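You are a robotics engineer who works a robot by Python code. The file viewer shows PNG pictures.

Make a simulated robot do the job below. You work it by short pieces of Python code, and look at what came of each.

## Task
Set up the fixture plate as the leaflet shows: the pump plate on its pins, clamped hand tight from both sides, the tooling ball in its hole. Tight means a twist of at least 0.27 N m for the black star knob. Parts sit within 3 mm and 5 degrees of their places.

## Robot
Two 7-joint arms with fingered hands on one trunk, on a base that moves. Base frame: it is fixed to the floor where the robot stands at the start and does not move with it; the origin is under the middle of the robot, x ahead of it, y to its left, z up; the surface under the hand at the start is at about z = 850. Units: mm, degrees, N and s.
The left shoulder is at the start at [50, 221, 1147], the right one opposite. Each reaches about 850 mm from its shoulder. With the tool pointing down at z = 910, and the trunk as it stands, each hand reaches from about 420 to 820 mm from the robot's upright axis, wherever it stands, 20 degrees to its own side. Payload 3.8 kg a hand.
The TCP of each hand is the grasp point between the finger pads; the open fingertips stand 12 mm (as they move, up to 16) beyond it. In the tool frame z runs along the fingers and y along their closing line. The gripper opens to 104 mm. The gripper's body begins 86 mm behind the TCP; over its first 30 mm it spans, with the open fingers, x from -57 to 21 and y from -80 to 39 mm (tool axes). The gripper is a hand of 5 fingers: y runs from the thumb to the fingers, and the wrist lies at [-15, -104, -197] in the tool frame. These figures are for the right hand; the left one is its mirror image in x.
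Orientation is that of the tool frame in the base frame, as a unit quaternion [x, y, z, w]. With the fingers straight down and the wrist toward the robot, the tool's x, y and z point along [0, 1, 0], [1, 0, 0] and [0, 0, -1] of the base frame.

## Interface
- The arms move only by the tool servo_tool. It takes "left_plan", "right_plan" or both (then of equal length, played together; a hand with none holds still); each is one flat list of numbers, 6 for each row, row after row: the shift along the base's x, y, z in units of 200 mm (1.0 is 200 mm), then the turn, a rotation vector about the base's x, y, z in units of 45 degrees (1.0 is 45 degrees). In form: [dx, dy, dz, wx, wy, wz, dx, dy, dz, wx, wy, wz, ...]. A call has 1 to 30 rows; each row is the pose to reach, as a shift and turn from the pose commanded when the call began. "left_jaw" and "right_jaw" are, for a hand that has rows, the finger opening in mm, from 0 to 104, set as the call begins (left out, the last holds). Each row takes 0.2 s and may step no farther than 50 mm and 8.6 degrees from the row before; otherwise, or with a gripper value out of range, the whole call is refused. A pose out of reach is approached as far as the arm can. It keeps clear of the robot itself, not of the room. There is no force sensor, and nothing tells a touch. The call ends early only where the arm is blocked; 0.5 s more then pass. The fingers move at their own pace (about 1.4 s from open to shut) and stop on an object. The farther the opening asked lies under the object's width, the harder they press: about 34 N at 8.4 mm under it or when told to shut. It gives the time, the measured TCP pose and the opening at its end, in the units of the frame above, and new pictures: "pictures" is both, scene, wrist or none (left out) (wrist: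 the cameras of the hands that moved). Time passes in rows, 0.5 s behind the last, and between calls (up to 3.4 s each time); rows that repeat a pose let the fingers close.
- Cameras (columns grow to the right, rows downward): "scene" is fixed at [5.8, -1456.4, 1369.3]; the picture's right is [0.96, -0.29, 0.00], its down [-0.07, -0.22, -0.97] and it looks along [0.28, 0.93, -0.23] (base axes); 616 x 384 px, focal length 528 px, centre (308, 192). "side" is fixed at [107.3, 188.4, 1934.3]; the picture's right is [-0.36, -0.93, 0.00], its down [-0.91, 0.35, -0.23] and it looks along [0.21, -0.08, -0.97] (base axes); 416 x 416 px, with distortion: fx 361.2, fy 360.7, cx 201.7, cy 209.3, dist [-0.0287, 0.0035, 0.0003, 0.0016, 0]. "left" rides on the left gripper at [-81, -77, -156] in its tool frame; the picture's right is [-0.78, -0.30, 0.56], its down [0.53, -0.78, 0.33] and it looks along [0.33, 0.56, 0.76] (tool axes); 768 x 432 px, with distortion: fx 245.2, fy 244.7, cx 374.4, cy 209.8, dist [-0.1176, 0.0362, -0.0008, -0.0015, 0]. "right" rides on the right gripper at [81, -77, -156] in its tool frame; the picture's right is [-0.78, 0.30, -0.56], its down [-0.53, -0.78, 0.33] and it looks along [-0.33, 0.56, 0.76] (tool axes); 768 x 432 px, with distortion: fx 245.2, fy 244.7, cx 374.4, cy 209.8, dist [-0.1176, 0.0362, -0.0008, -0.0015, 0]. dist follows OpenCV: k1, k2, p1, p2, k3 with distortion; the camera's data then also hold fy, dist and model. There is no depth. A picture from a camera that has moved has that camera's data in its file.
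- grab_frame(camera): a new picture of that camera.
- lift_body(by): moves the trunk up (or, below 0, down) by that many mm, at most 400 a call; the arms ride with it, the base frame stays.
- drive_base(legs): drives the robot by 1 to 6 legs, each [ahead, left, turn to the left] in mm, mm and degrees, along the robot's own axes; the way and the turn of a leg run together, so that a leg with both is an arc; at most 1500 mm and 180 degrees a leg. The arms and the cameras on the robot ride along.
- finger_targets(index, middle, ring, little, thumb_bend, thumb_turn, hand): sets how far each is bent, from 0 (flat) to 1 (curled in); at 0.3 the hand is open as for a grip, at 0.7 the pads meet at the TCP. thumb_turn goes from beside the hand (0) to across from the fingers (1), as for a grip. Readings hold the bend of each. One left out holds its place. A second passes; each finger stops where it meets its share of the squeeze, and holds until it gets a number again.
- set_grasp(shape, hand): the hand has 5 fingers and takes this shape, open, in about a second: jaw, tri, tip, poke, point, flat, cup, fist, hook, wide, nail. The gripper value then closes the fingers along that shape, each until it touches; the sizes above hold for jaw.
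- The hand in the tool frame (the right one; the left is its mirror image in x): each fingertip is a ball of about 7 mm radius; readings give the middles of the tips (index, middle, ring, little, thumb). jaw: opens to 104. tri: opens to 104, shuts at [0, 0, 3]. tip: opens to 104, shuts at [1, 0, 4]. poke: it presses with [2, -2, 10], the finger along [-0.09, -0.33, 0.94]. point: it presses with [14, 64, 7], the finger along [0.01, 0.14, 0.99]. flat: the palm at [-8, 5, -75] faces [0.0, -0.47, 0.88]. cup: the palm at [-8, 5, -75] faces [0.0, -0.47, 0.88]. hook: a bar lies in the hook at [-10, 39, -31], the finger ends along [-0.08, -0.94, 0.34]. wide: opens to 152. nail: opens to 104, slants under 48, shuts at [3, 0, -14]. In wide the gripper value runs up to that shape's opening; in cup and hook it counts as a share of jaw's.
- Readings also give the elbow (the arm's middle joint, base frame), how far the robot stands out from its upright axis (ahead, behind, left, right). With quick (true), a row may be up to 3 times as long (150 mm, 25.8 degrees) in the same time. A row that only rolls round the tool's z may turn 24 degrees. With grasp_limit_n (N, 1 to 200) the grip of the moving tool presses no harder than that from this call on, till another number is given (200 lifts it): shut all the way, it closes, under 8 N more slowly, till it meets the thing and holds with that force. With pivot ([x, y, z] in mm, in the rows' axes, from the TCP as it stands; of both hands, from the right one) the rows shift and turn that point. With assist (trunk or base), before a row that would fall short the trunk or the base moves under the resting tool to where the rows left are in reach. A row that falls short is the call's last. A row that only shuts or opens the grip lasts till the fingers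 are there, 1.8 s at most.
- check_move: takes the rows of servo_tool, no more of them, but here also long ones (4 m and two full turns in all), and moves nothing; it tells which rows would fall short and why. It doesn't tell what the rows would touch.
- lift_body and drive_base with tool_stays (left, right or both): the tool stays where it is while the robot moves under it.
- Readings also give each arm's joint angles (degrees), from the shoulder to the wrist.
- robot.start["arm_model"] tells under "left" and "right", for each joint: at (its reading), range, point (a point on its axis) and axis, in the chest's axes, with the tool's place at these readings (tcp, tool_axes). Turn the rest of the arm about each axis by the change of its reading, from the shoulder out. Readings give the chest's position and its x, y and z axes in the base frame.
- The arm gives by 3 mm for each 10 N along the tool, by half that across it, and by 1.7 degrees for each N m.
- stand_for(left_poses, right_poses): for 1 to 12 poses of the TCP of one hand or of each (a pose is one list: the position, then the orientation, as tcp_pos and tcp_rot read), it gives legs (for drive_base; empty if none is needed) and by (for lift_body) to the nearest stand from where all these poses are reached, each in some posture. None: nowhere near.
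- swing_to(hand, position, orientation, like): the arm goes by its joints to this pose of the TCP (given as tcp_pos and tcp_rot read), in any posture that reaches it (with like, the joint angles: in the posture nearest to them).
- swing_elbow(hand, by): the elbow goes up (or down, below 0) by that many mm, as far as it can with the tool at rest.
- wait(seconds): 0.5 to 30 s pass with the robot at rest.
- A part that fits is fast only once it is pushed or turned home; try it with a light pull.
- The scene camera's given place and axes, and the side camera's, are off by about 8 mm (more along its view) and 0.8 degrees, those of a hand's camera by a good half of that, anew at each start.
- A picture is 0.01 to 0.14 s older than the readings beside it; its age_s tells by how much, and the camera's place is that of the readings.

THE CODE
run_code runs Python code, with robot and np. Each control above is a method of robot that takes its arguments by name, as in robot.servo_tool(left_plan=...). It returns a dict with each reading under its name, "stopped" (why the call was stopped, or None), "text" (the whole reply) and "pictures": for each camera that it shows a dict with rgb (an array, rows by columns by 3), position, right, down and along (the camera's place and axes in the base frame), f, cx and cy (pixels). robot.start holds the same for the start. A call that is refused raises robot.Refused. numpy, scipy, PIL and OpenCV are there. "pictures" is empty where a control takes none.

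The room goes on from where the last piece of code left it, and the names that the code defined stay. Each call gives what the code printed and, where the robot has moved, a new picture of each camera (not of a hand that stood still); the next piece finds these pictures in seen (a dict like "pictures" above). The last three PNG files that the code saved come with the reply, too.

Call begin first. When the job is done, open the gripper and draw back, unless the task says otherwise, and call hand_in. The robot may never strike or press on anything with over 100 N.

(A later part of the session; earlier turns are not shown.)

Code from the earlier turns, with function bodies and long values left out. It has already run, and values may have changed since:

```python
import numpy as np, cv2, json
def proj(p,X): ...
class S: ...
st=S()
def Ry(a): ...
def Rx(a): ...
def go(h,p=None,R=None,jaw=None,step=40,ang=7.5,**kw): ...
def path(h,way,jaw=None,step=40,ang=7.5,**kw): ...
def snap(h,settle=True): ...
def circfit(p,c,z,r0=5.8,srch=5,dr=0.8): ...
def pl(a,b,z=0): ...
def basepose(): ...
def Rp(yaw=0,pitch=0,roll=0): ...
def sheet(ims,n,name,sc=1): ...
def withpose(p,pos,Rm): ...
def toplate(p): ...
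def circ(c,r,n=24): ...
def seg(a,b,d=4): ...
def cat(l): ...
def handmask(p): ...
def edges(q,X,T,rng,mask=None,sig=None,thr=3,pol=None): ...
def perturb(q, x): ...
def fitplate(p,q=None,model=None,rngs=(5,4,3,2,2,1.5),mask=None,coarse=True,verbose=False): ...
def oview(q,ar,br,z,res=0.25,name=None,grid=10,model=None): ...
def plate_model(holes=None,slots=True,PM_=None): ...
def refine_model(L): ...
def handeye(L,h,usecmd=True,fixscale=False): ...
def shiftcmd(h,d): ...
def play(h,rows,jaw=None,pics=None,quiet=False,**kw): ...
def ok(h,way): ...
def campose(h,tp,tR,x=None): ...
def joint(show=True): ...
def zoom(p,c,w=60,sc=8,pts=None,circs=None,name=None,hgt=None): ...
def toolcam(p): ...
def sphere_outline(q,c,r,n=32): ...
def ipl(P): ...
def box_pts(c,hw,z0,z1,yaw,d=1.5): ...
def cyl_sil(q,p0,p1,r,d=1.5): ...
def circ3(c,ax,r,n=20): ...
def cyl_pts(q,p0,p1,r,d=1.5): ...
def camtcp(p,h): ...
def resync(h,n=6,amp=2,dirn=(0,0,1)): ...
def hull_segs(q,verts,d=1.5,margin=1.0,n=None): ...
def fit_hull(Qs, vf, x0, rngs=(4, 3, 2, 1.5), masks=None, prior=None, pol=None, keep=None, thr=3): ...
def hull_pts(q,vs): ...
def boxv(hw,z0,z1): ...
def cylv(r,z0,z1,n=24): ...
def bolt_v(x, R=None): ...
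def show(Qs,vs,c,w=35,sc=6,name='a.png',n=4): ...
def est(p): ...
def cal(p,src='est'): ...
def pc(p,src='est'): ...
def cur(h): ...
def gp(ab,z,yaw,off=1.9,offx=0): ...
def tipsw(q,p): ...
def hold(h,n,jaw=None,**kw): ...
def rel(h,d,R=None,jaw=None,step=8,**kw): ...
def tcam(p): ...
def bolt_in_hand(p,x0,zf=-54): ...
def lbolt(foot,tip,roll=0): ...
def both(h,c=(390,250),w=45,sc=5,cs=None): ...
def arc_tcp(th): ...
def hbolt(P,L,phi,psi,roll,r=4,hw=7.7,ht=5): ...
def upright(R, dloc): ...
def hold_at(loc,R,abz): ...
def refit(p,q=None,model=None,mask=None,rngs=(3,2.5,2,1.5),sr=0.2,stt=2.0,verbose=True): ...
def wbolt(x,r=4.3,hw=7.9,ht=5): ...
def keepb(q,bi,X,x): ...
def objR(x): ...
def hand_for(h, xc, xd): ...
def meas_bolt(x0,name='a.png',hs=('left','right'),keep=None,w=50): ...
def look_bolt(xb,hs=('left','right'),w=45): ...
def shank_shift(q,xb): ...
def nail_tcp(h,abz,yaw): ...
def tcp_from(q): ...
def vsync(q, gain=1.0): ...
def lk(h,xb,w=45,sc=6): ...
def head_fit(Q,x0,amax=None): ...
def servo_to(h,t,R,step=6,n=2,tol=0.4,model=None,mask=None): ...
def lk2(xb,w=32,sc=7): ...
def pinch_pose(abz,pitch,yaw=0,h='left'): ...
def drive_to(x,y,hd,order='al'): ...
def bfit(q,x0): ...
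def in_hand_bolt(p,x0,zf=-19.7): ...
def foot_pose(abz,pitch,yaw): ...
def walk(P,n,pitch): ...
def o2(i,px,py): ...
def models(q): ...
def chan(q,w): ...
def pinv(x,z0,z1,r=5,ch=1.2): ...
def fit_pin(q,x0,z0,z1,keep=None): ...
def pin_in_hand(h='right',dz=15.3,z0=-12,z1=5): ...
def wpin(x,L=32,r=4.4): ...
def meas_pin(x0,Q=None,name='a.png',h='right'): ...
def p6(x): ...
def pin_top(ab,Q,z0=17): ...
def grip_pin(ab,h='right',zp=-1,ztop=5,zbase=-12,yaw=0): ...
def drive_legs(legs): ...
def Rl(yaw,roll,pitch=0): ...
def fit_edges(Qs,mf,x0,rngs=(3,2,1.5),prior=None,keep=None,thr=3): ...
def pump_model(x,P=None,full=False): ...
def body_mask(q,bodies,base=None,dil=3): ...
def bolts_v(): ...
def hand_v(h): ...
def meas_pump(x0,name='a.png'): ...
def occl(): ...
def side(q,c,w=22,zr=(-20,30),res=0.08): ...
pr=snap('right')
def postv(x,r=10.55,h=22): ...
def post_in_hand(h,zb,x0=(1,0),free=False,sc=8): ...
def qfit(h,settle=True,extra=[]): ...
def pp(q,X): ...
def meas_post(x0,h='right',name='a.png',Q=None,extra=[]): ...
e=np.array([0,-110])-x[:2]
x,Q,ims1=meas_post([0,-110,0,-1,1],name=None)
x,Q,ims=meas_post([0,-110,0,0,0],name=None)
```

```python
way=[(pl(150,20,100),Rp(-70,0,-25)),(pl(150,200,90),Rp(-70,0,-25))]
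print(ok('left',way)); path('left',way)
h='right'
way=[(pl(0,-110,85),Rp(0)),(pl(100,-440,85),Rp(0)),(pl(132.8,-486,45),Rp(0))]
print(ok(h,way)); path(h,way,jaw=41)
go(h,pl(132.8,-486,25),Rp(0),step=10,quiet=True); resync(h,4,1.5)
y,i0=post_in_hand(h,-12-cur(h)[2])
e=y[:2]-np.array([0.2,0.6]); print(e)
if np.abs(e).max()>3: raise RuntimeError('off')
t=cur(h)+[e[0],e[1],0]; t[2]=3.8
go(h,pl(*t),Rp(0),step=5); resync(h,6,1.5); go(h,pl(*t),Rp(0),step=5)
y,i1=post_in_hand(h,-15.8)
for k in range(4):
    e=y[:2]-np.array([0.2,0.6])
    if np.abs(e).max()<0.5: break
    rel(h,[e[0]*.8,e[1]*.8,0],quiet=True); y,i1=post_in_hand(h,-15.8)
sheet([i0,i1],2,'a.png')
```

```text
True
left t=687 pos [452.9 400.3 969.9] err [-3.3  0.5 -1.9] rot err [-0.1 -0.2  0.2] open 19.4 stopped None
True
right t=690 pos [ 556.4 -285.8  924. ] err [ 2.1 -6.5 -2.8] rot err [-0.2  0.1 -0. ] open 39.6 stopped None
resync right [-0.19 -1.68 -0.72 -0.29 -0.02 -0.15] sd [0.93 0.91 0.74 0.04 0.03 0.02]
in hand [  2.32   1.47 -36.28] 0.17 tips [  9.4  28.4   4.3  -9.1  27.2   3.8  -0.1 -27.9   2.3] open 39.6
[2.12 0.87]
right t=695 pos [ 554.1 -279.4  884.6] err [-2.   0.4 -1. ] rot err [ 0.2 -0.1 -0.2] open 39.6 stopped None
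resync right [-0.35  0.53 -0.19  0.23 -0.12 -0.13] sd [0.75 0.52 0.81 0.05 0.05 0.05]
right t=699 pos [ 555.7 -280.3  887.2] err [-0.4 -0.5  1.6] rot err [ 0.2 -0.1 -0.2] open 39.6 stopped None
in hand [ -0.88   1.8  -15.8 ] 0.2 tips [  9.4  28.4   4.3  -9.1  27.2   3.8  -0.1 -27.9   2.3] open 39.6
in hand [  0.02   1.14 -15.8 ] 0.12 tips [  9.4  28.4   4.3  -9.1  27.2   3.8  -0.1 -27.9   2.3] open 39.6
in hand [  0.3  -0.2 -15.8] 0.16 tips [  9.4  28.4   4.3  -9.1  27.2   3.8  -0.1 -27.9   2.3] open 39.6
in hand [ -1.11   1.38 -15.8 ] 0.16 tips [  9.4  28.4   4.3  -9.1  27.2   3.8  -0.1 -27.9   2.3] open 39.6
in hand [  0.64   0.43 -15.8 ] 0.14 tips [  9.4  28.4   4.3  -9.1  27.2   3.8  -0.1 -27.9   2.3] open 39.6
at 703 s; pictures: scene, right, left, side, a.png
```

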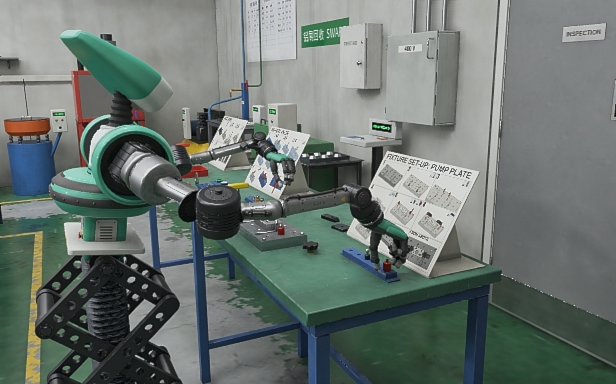

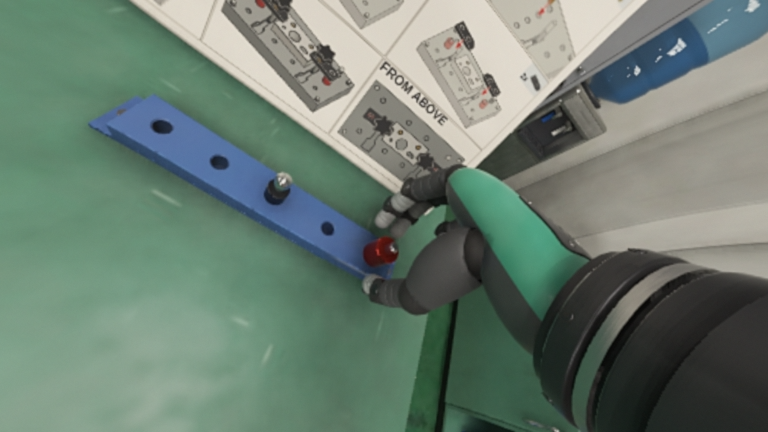

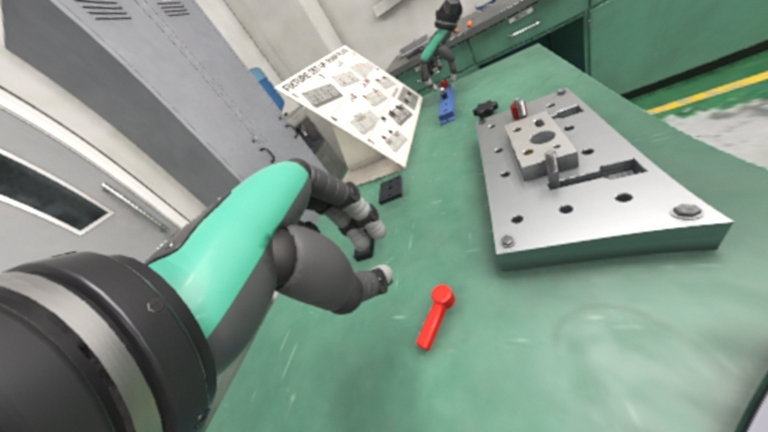

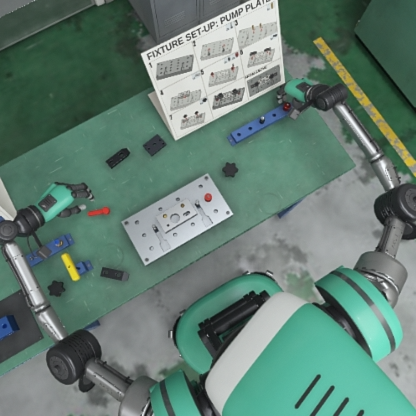

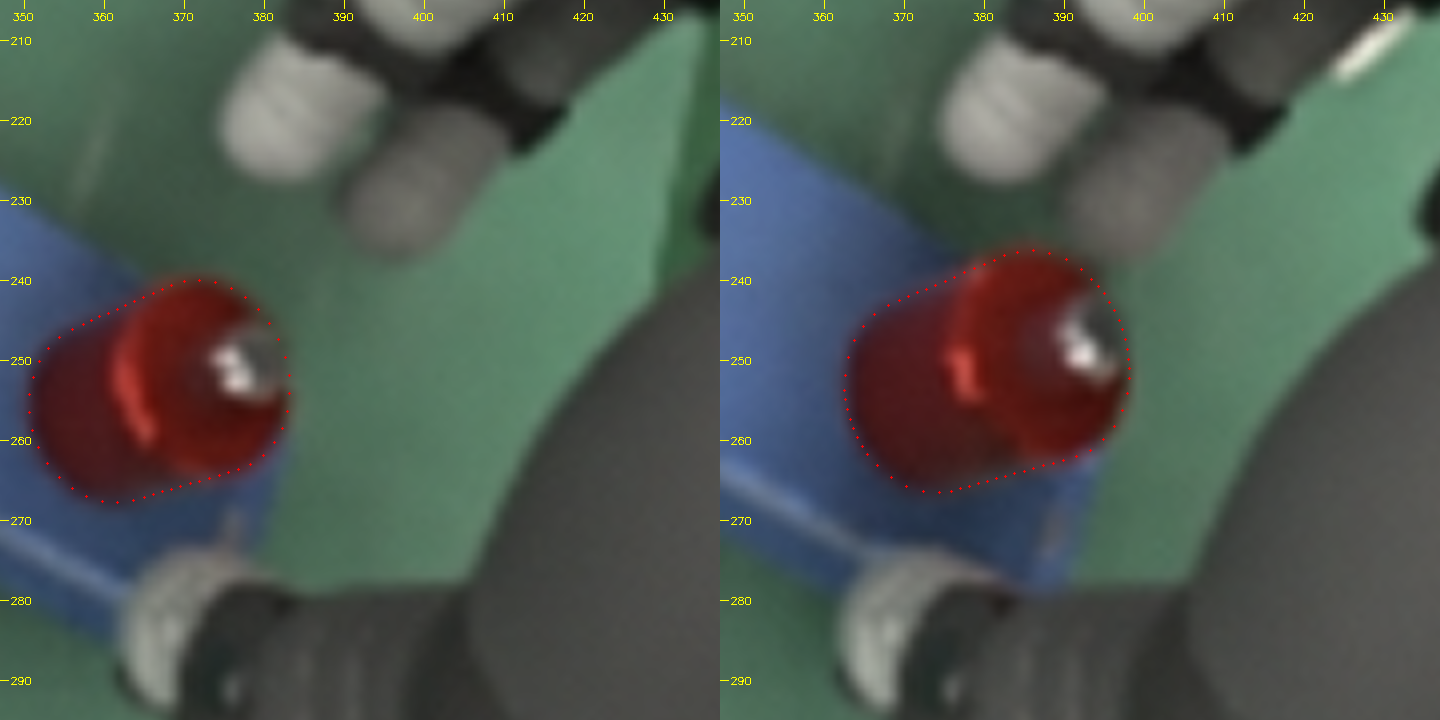

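```python
hold(h,3,jaw=30,grasp_limit_n=8,quiet=True); hold(h,7,jaw=0,grasp_limit_n=8); y,i1=post_in_hand(h,-15.8,free=True,sc=6)
rel(h,[0,0,6],step=2); y,i2=post_in_hand(h,-15.8,x0=y[:2],free=True,sc=6)
if abs(y[2]+15.7)>2.5 or st.last['right_opening']<12: raise RuntimeError('slipped')
rel(h,[0,0,12],step=3); rel(h,[0,0,25],step=6); y,i3=post_in_hand(h,-15.8,x0=y[:2],free=True,sc=6)
sheet([i1,i2,i3],3,'a.png')
for yaw in(0,20,40): print(yaw,ok('right',[(pl(100,-400,90),Rp(0)),(pl(0,110,90),Rp(yaw)),(pl(0,110,16),Rp(yaw))]))
```

```text
right t=707 pos [ 552.9 -279.5  885.7] err [-1.  -0.7  0.1] rot err [ 0.2 -0.1 -0.2] open 15.6 stopped None
in hand [  1.32  -0.5  -17.28   4.43  -1.67] 0.15 tips [  9.   14.2   4.   -9.1  15.4   4.7  -0.1 -15.    3. ] open 16.2
right t=709 pos [ 552.4 -280.5  891.3] err [-1.5 -1.7 -0.3] rot err [ 0.2 -0.1 -0.2] open 16.2 stopped None
in hand [  1.17  -0.13 -17.15   4.39  -2.54] 0.15 tips [  9.   14.2   4.   -9.1  15.4   4.7  -0.1 -15.    3. ] open 16.2
right t=711 pos [ 552.4 -279.6  902.5] err [-1.5 -0.8 -1.1] rot err [ 0.2 -0.1 -0.2] open 16.6 stopped None
right t=712 pos [ 553.2 -280.7  928.4] err [-0.7 -1.9 -0.2] rot err [ 0.2 -0.1 -0.1] open 16.6 stopped None
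in hand [  1.62  -0.91 -17.56   2.52  -2.09] 0.11 tips [  7.9  14.5   3.8  -9.1  15.4   4.7  -0.1 -15.    3. ] open 16.6
0 True
20 True
40 True
at 713 s; pictures: scene, right, side, a.png
```

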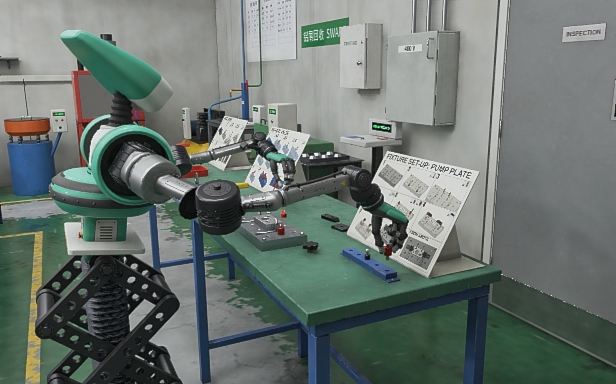

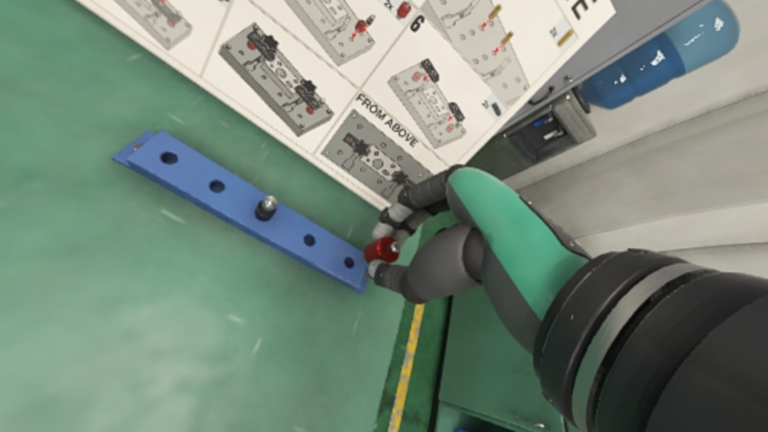

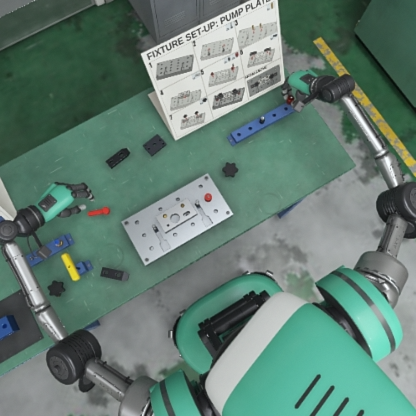

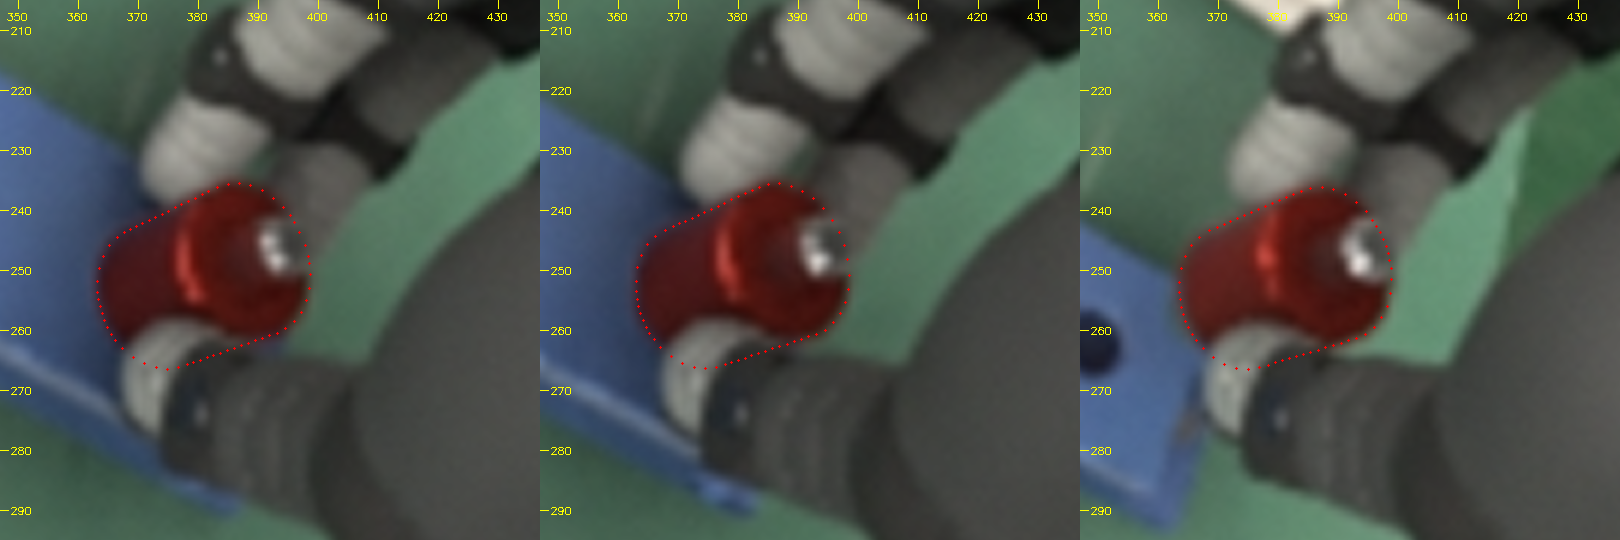

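```python
path('right',[(pl(100,-400,95),Rp(0)),(pl(-1.5,110,95),Rp(20))],step=25)
go('right',pl(-1.5,110,45),Rp(20),step=8,quiet=True); resync('right',4,1.5)
go('left',pl(150,190,60),Rp(-70,0,-25),step=15)
x,Q,ims=meas_post([0,110,28,2,-1])
```

```text
right t=718 pos [321.5 285.9 976.7] err [-0.5  0.2 -0.1] rot err [ 0.3  0.2 -0.1] open 16.0 stopped None
resync right [ 0.49  0.47  0.52  0.2   0.32 -0.02] sd [0.8  0.67 0.53 0.23 0.07 0.05]
left t=724 pos [457.1 389.4 939.1] err [-0.8 -0.6 -2.7] rot err [ 0.1 -0.1  0.3] open 19.4 stopped None
post [  0.01 109.58  28.14   0.18   0.67] 0.2 stem end [ -0.03 109.43  15.14] tcp [ -1.89 110.52  46.43] cmd [ -0.93 110.38  45.52] open 14.2
at 724 s; pictures: scene, right, left, side, a.png
```

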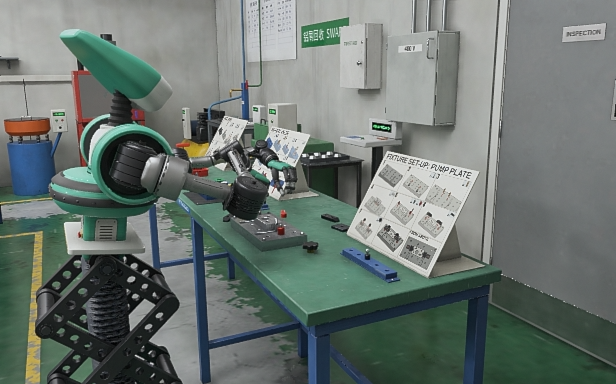

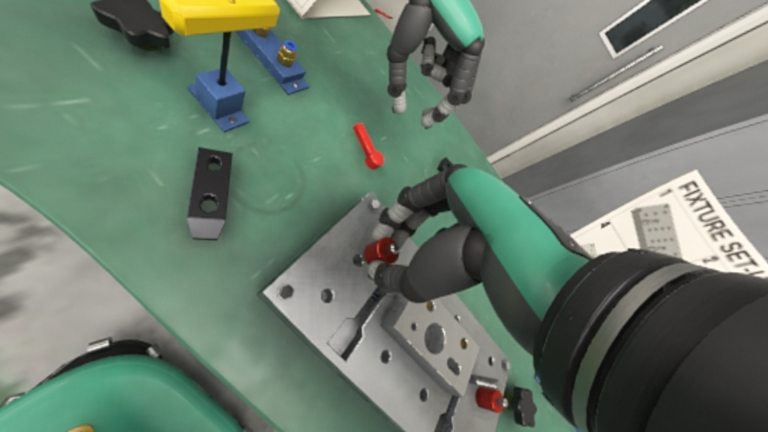

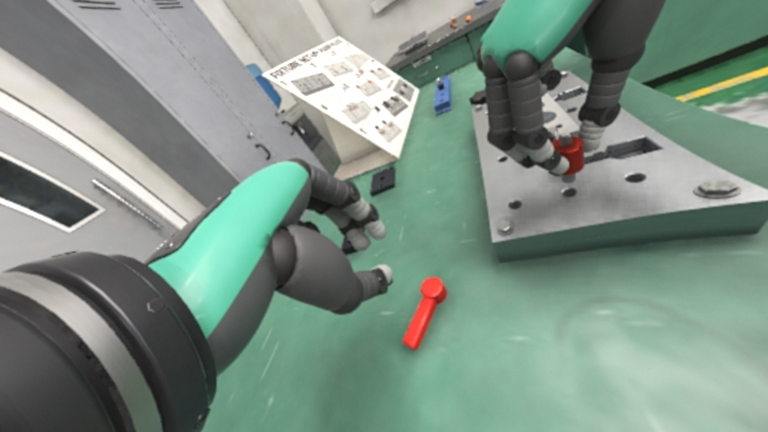

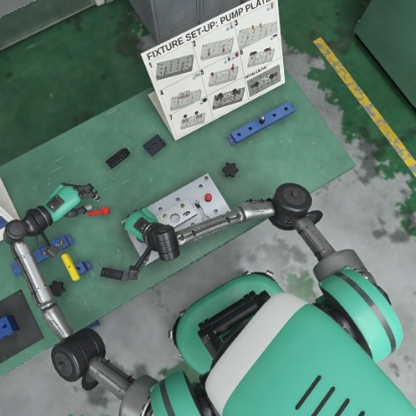

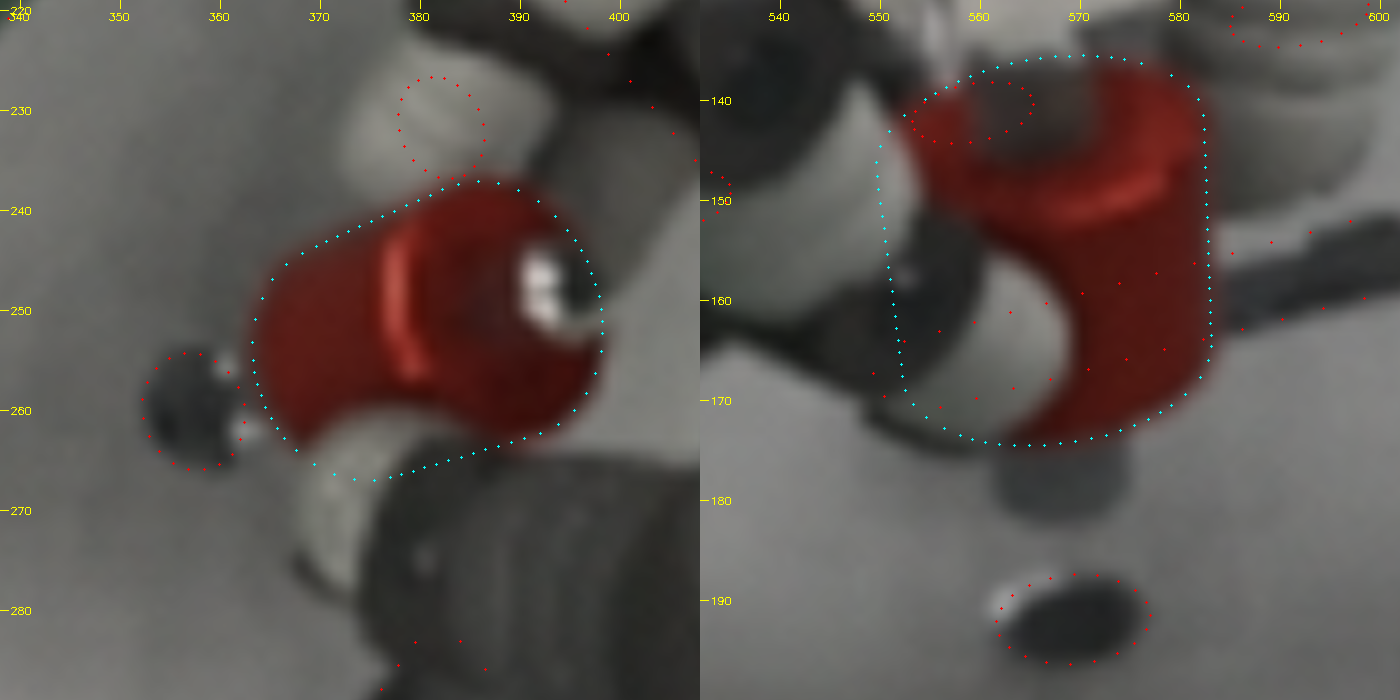

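```python
rel('right',[0,0.5,-12],step=4)
x,Q,ims0=meas_post([0,110,16,0,0],name=None)
e=np.array([0,110])-x[:2]
if np.abs(e).max()>0.6:
    rel('right',[e[0]*.8,e[1]*.8,0]); x,Q,ims0=meas_post([0,110,x[2],0,0],name=None); e=np.array([0,110])-x[:2]
if np.abs(e).max()>1.0: raise RuntimeError('off')
rel('right',[e[0]*.5,e[1]*.5,9-x[2]],step=1.3)
x,Q,ims=meas_post([0,110,9,0,0],name=None)
sheet(ims0+ims,2,'a.png',0.8)
```

```text
right t=726 pos [323.4 286.5 914.7] err [ 1.  -0.2 -0.6] rot err [-0.2 -0.1 -0. ] open 14.2 stopped None
post [ -0.02 110.2   15.59  -0.24  -0.12] 0.18 stem end [  0.03 110.23   2.59] tcp [ -2.15 111.04  34.31] cmd [ -0.93 110.88  33.52] open 14.2
right t=728 pos [321.4 286.2 908.3] err [-1.  -0.4 -0.4] rot err [-0.2 -0.1 -0. ] open 17.1 stopped None
post [ -0.05 109.71   9.19  -0.33   1.13] 0.21 stem end [  0.02 109.45  -3.81] tcp [ -2.69 110.38  27.24] cmd [ -0.92 110.78  26.92] open 17.2
at 728 s; pictures: scene, right, side, a.png
```

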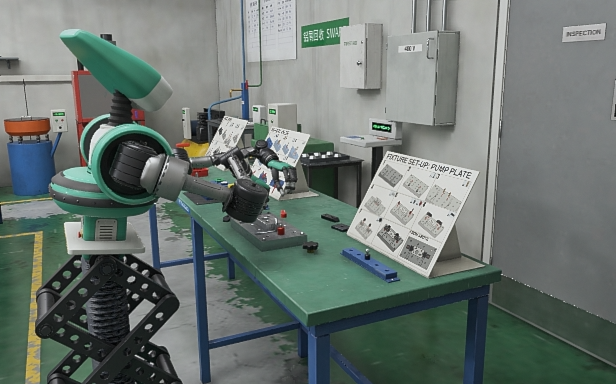

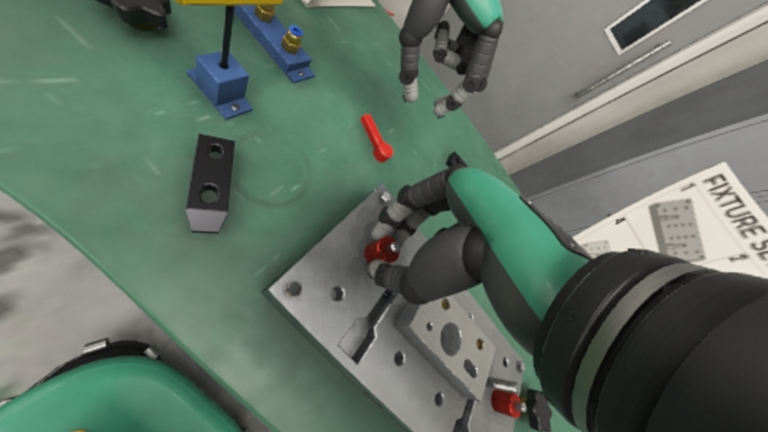

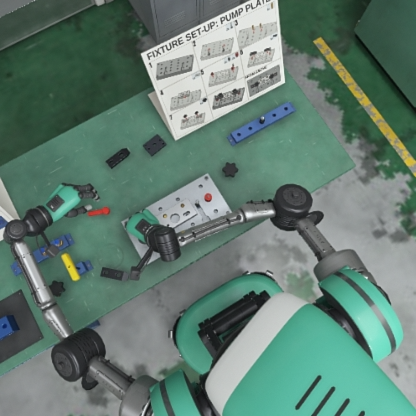

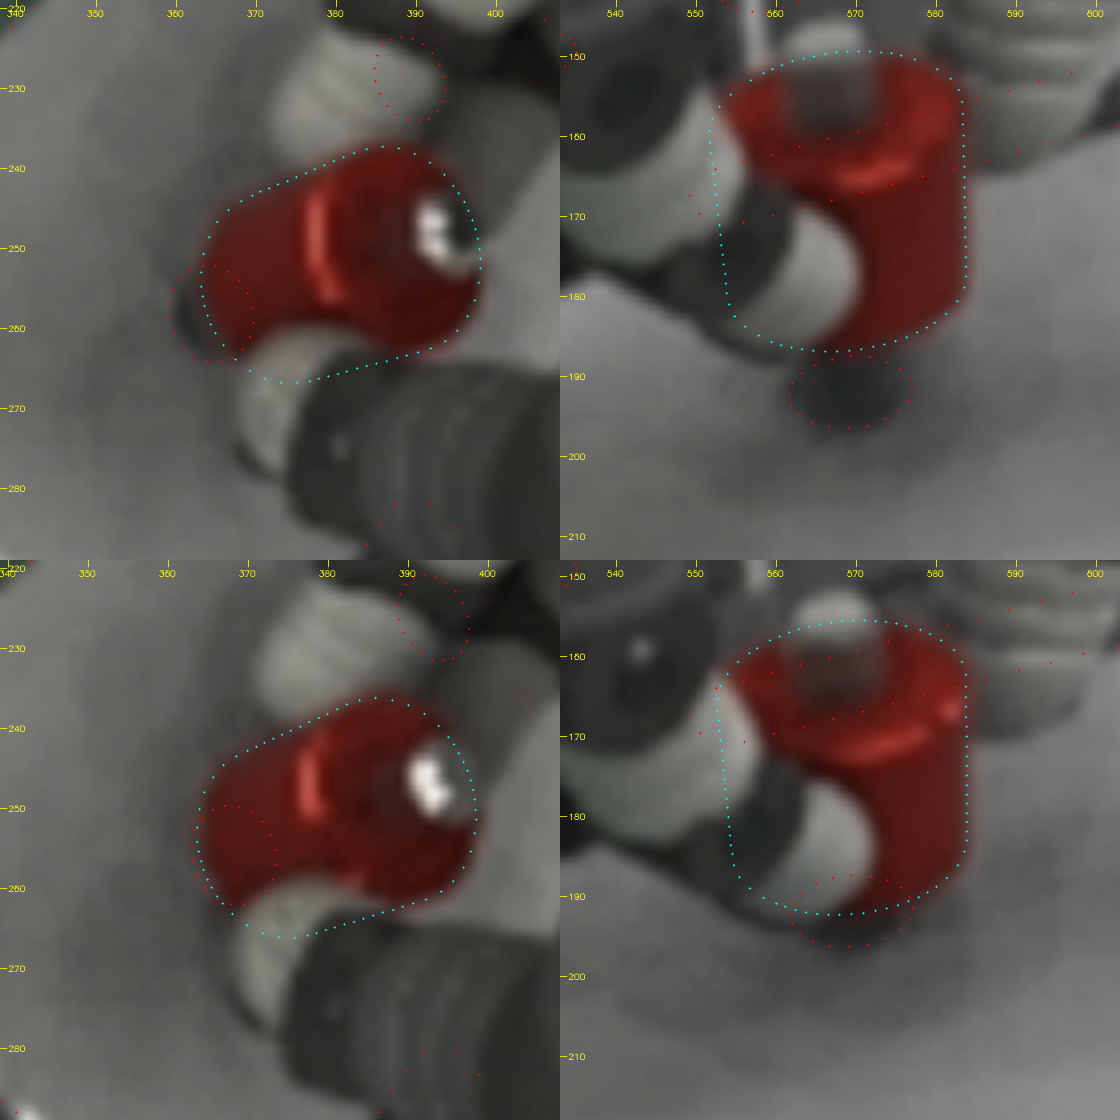

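```python
rel('right',[0.3,0.2,-5],step=1.3)
x,Q,ims0=meas_post([0,110,4,0,0],name=None)
if x[2]>6: raise RuntimeError('stuck')
rel('right',[0,0,-x[2]-0.8],step=1.3)
x,Q,ims0=meas_post([0,110,0,0,0],name=None)
if x[2]>1.5: raise RuntimeError('stuck')
hold('right',5,jaw=38); rel('right',[0,0,25],step=6)
x,Q,ims=meas_post([0,110,0,0,0],name=None)
sheet(ims0+ims,2,'a.png',0.8)
```

```text
right t=729 pos [321.7 284.3 904.9] err [-1.  -2.5  1.2] rot err [-0.2 -0.1 -0. ] open 15.7 stopped None
post [ -0.15 109.67   4.86  -0.72   0.72] 0.2 stem end [  0.01 109.5   -8.13] tcp [ -2.58 110.07  22.9 ] cmd [ -0.62 110.98  21.92] open 15.7
right t=731 pos [321.8 284.6 899. ] err [-0.9 -2.2  1. ] rot err [-0.3  0.2  0. ] open 15.7 stopped None
post [ -0.1  109.58   0.47   0.76  -0.42] 0.31 stem end [ -0.27 109.68 -12.53] tcp [ -2.14 109.64  17.8 ] cmd [ -0.62 110.98  16.26] open 15.7
right t=734 pos [323.4 286.1 899. ] err [ 0.7 -0.7  1. ] rot err [-0.3  0.2  0. ] open 38.9 stopped None
right t=735 pos [322.8 285.8 923.2] err [ 0.1 -1.   0.2] rot err [-0.3  0.2  0. ] open 38.9 stopped None
post [  0.04 109.65   0.61   1.34  -0.39] 0.19 stem end [ -0.26 109.74 -12.38] tcp [ -1.52 110.12  42.3 ] cmd [ -0.62 110.98  41.26] open 38.9
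at 736 s; pictures: scene, right, side, a.png
```

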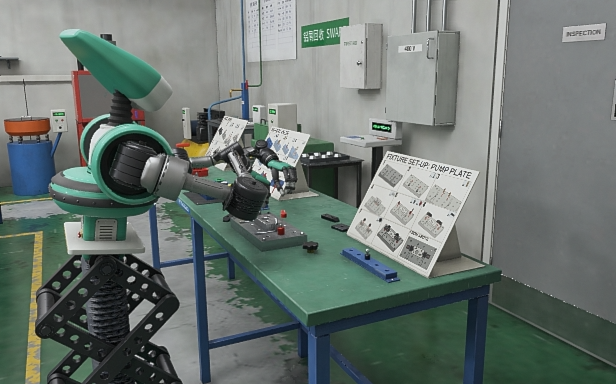

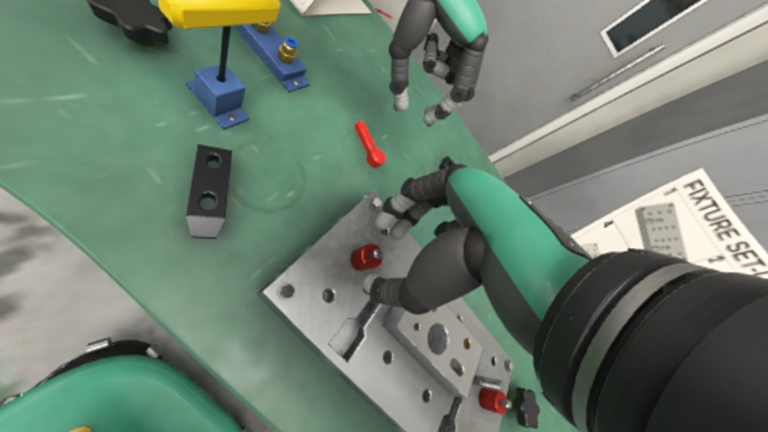

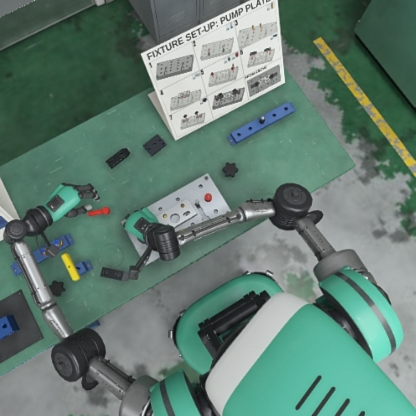

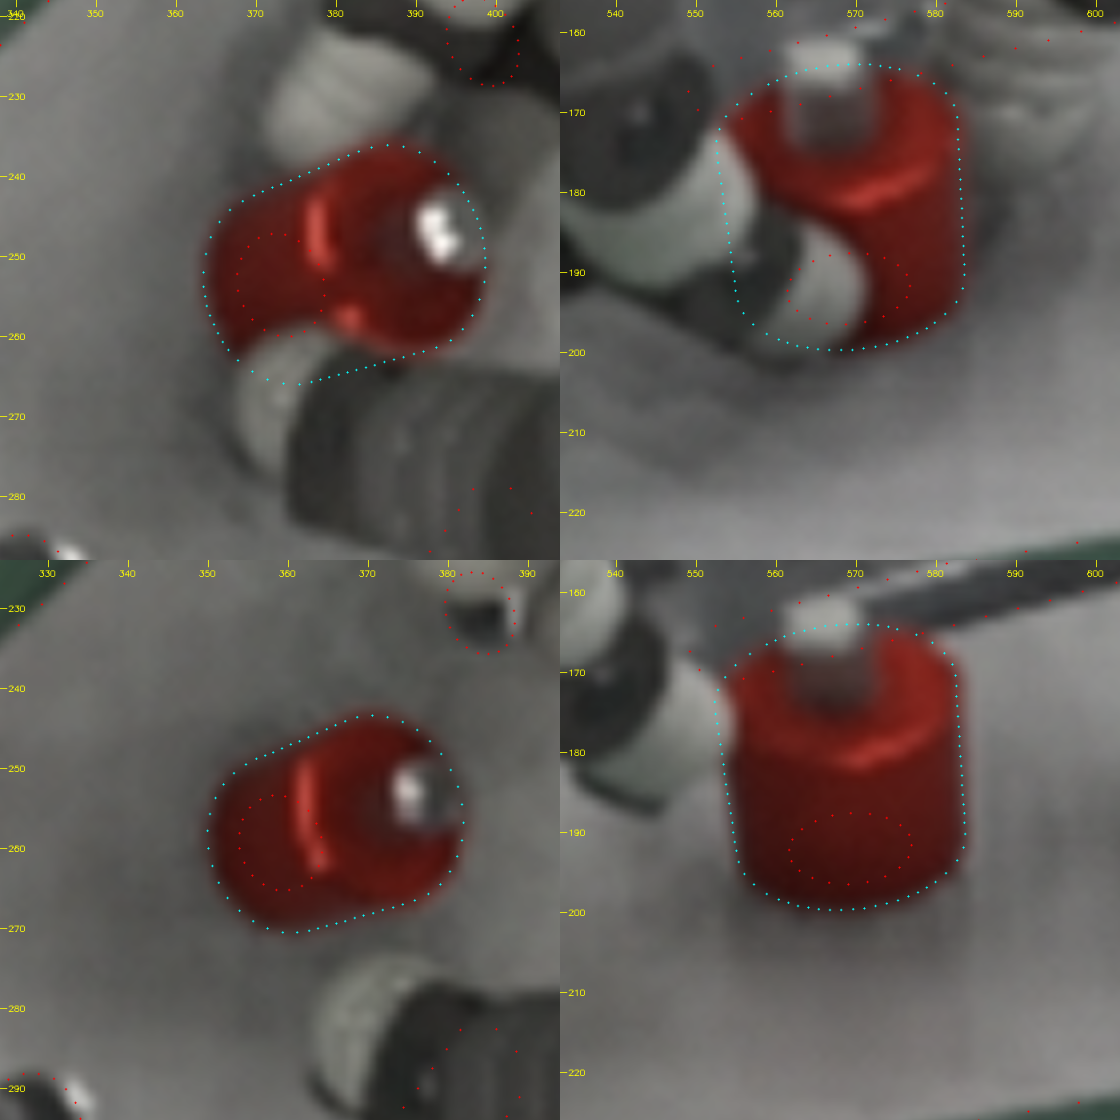

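```python
h='right'
way=[(pl(0,110,100),Rp(20)),(pl(60,-200,100),Rp(0)),(pl(133,-392,70),Rp(0))]
print(ok(h,way)); path(h,way,jaw=36,step=30)
go(h,pl(133,-392,36),Rp(0),step=8,quiet=True); resync(h,4,1.5)
def collarv(x,r=7.75,h=12):
    x=np.r_[x,0,0][:5]
    return [np.array(x[:3])+(Ry(x[3])*Rx(-x[4])).apply(cylv(r,0,h,32))]
p=snap(h); q=pc(p,'cmd'); GR=[.33,.33,.33]
def keepc(q,bi,X,x): return np.ones(len(X))
x,res=fit_hull([chan(q,GR)],lambda x:collarv([x[0],x[1],-12],x[2],x[3]),[133.5,-392,7.75,12],pol=1,prior=[0,0,.1,.3]); print(x,res)
i1=zoom(q,proj(q,[133.5,-392,0]),30,12,[hull_pts(q,collarv([x[0],x[1],-12],x[2],x[3])[0])])
q=pc(pr)
x2,res=fit_hull([chan(q,GR)],lambda x:collarv([x[0],x[1],-12],x[2],x[3]),[133.5,-392,7.75,12],pol=1,prior=[0,0,.1,.3]); print(x2,res)
i2=zoom(q,proj(q,[133.5,-392,0]),30,12,[hull_pts(q,collarv([x2[0],x2[1],-12],x2[2],x2[3])[0])])
sheet([i1,i2],2,'a.png')
```

```text
True
right t=740 pos [ 537.1 -187.8  952.3] err [-1.7 -1.2  0.5] rot err [-0.2 -0.   0.3] open 37.0 stopped None
resync right [-1.01  0.69 -0.25 -0.14 -0.06  0.26] sd [0.96 1.   0.66 0.05 0.05 0.06]
[ 133.62 -389.98    7.6    10.52] 0.16542508040759904
[ 133.19 -392.17    7.43   12.99] 0.11173515534573036
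at 744 s; pictures: scene, right, side, a.png
```

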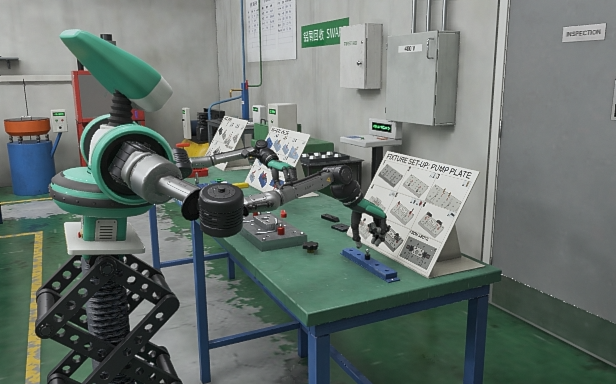

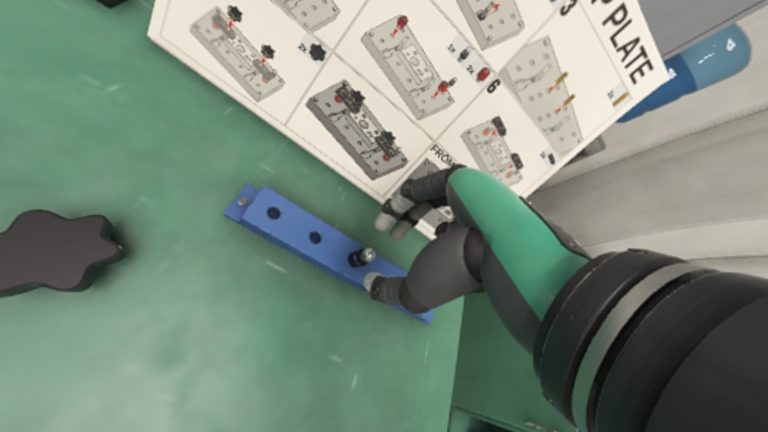

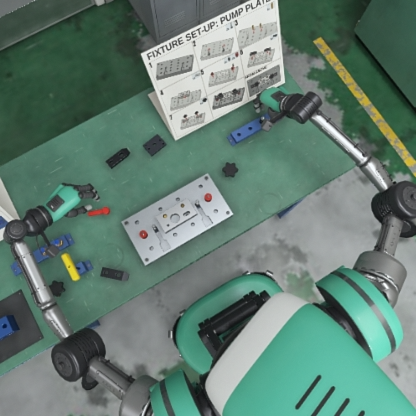

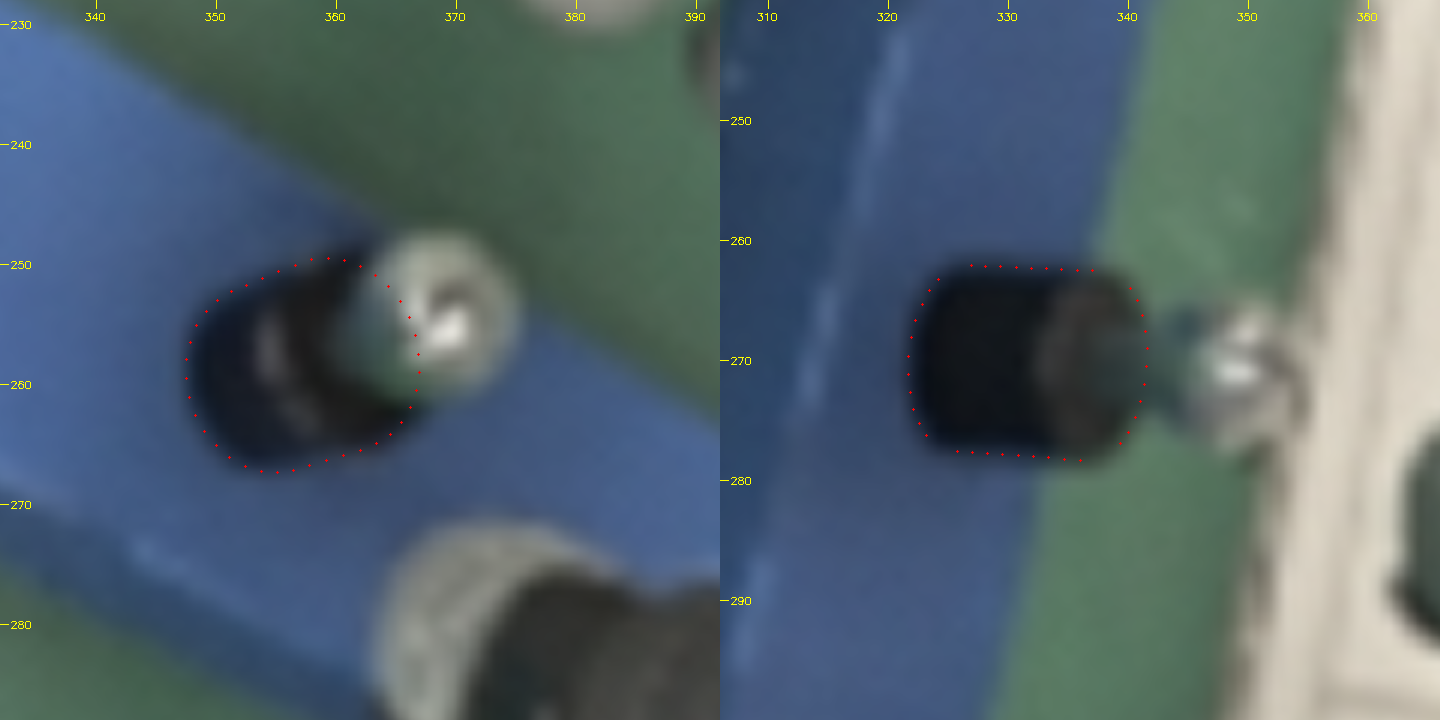

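```python
def collarv(x,r=7.5,h=13.3):
    x=np.r_[x,0,0][:5]
    return [np.array(x[:3])+(Ry(x[3])*Rx(-x[4])).apply(cylv(r,0,h,32))]
def ballc(x,z=24.7):
    x=np.r_[x,0,0][:5]; return np.array(x[:3])+(Ry(x[3])*Rx(-x[4])).apply([0,0,z])
def keepb(q,bi,X,x):
    xx=keepb.f(x); c=ballc(xx); u=proj(q,X); uc=proj(q,c); rr=245*7.5/np.linalg.norm(c-q['position'])
    return (np.linalg.norm(u-uc,axis=1)>rr)*1.
def ball_in_hand(h,zb,x0=(0,0),sc=12):
    p=snap(h); q=tcam(p); keepb.f=lambda x:[x[0],x[1],zb]
    y,res=fit_hull([chan(q,GR)],lambda x:collarv([x[0],x[1],zb]),x0,pol=1,keep=keepb); y=np.r_[y,zb]
    print('in hand',y,round(res,2),'tips',p['tips'][[0,1,4]].ravel(),'open',st.last[h+'_opening'])
    return y,zoom(q,(385,250),30,sc,[hull_pts(q,collarv(y)[0]),proj(q,sphere_outline(q,ballc(y),6)[0]) if False else proj(q,ballc(y))])
t=np.array([133.2,-391.3,0.7])
go(h,pl(t[0],t[1],12),Rp(0),step=6,quiet=True); go(h,pl(*t),Rp(0),step=4); resync(h,6,1.5); go(h,pl(*t),Rp(0),step=4)
y,i0=ball_in_hand(h,-12.7)
for k in range(4):
    e=y[:2]-np.array([0.6,0.3])
    if np.abs(e).max()<0.5: break
    rel(h,[e[0]*.6,e[1]*.6,0],quiet=True); y,i1=ball_in_hand(h,-12.7)
sheet([i0,i1],2,'a.png')
```

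```text
right t=746 pos [ 539.7 -186.9  881.5] err [ 0.9 -1.  -1. ] rot err [-0.2 -0.  -0.3] open 37.0 stopped None
resync right [-0.36 -1.12  0.05 -0.12 -0.15 -0.26] sd [0.74 1.18 0.6  0.04 0.04 0.03]
right t=750 pos [ 540.7 -187.4  882.4] err [ 1.9 -1.5 -0.1] rot err [-0.1 -0.1  0.3] open 37.0 stopped None
in hand [  0.17   0.65 -12.7 ] 0.16 tips [  9.5  25.3   4.2  -9.   25.5   4.7  -0.4 -25.8   3.1] open 37.0
at 751 s; pictures: scene, right, side, a.png
```

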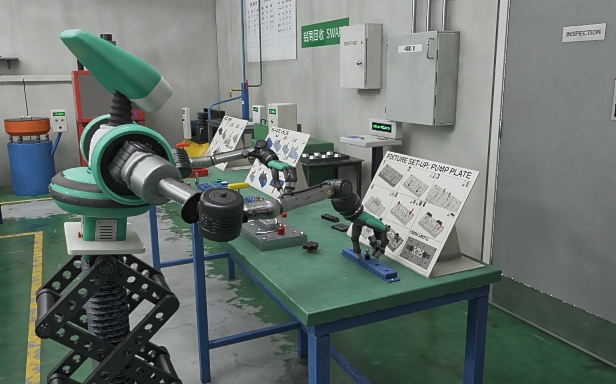

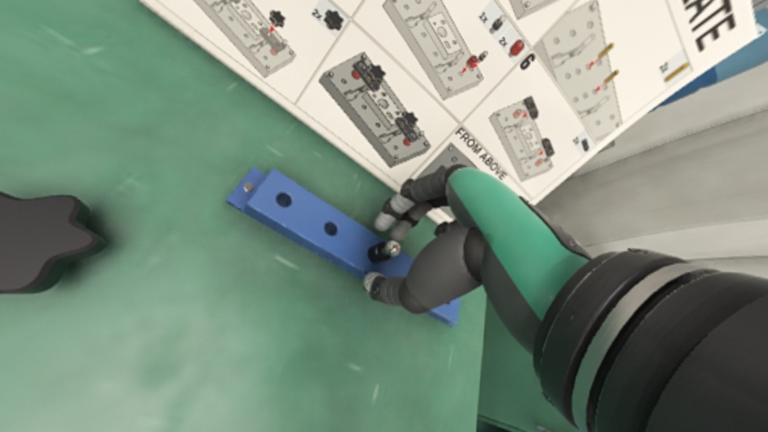

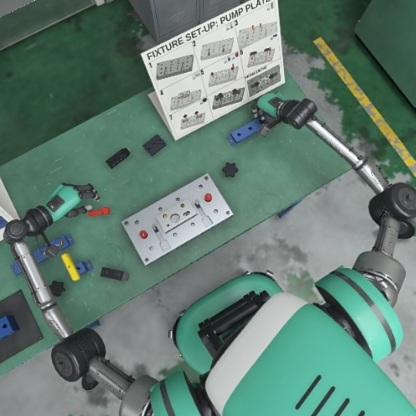

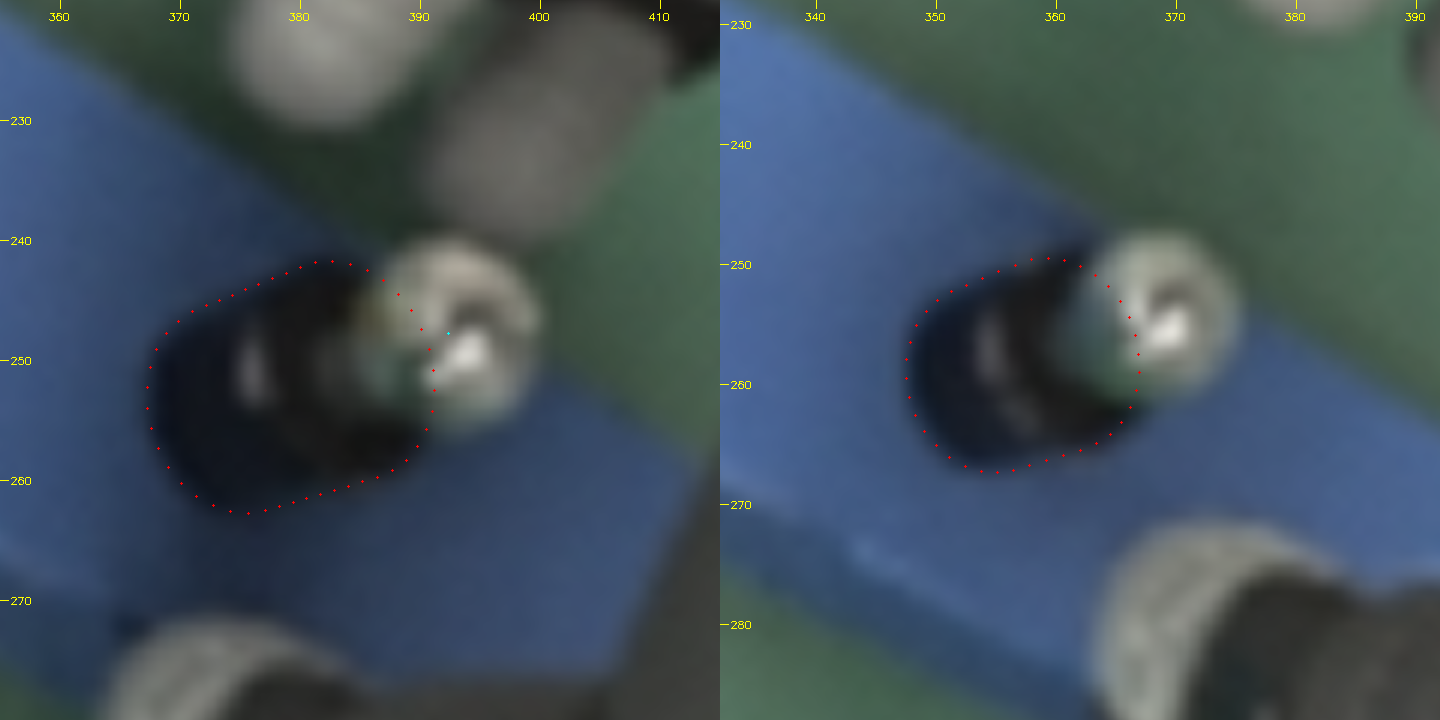

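```python
hold(h,3,jaw=22,grasp_limit_n=5,quiet=True); hold(h,9,jaw=0,grasp_limit_n=5); y,i0=ball_in_hand(h,-12.7)
rel(h,[0,0,4],step=1.5); y,i1=ball_in_hand(h,-12.7,x0=y[:2])
sheet([i0,i1],2,'a.png')
```

```text
right t=756 pos [ 540.7 -187.5  882.1] err [ 1.9 -1.6 -0.4] rot err [-0.1 -0.1  0.3] open 8.1 stopped None
in hand [  0.29   0.64 -12.7 ] 0.19 tips [  8.7  10.7   3.9  -9.3   8.8   4.3  -0.3 -13.9   2.7] open 8.0
right t=757 pos [ 540.  -187.6  886. ] err [ 1.2 -1.7 -0.5] rot err [-0.1 -0.1  0.3] open 8.0 stopped None
in hand [  0.21   0.91 -12.7 ] 0.13 tips [  8.7  10.7   3.9  -9.3   8.8   4.3  -0.3 -13.9   2.7] open 8.0
at 758 s; pictures: scene, right, side, a.png
```

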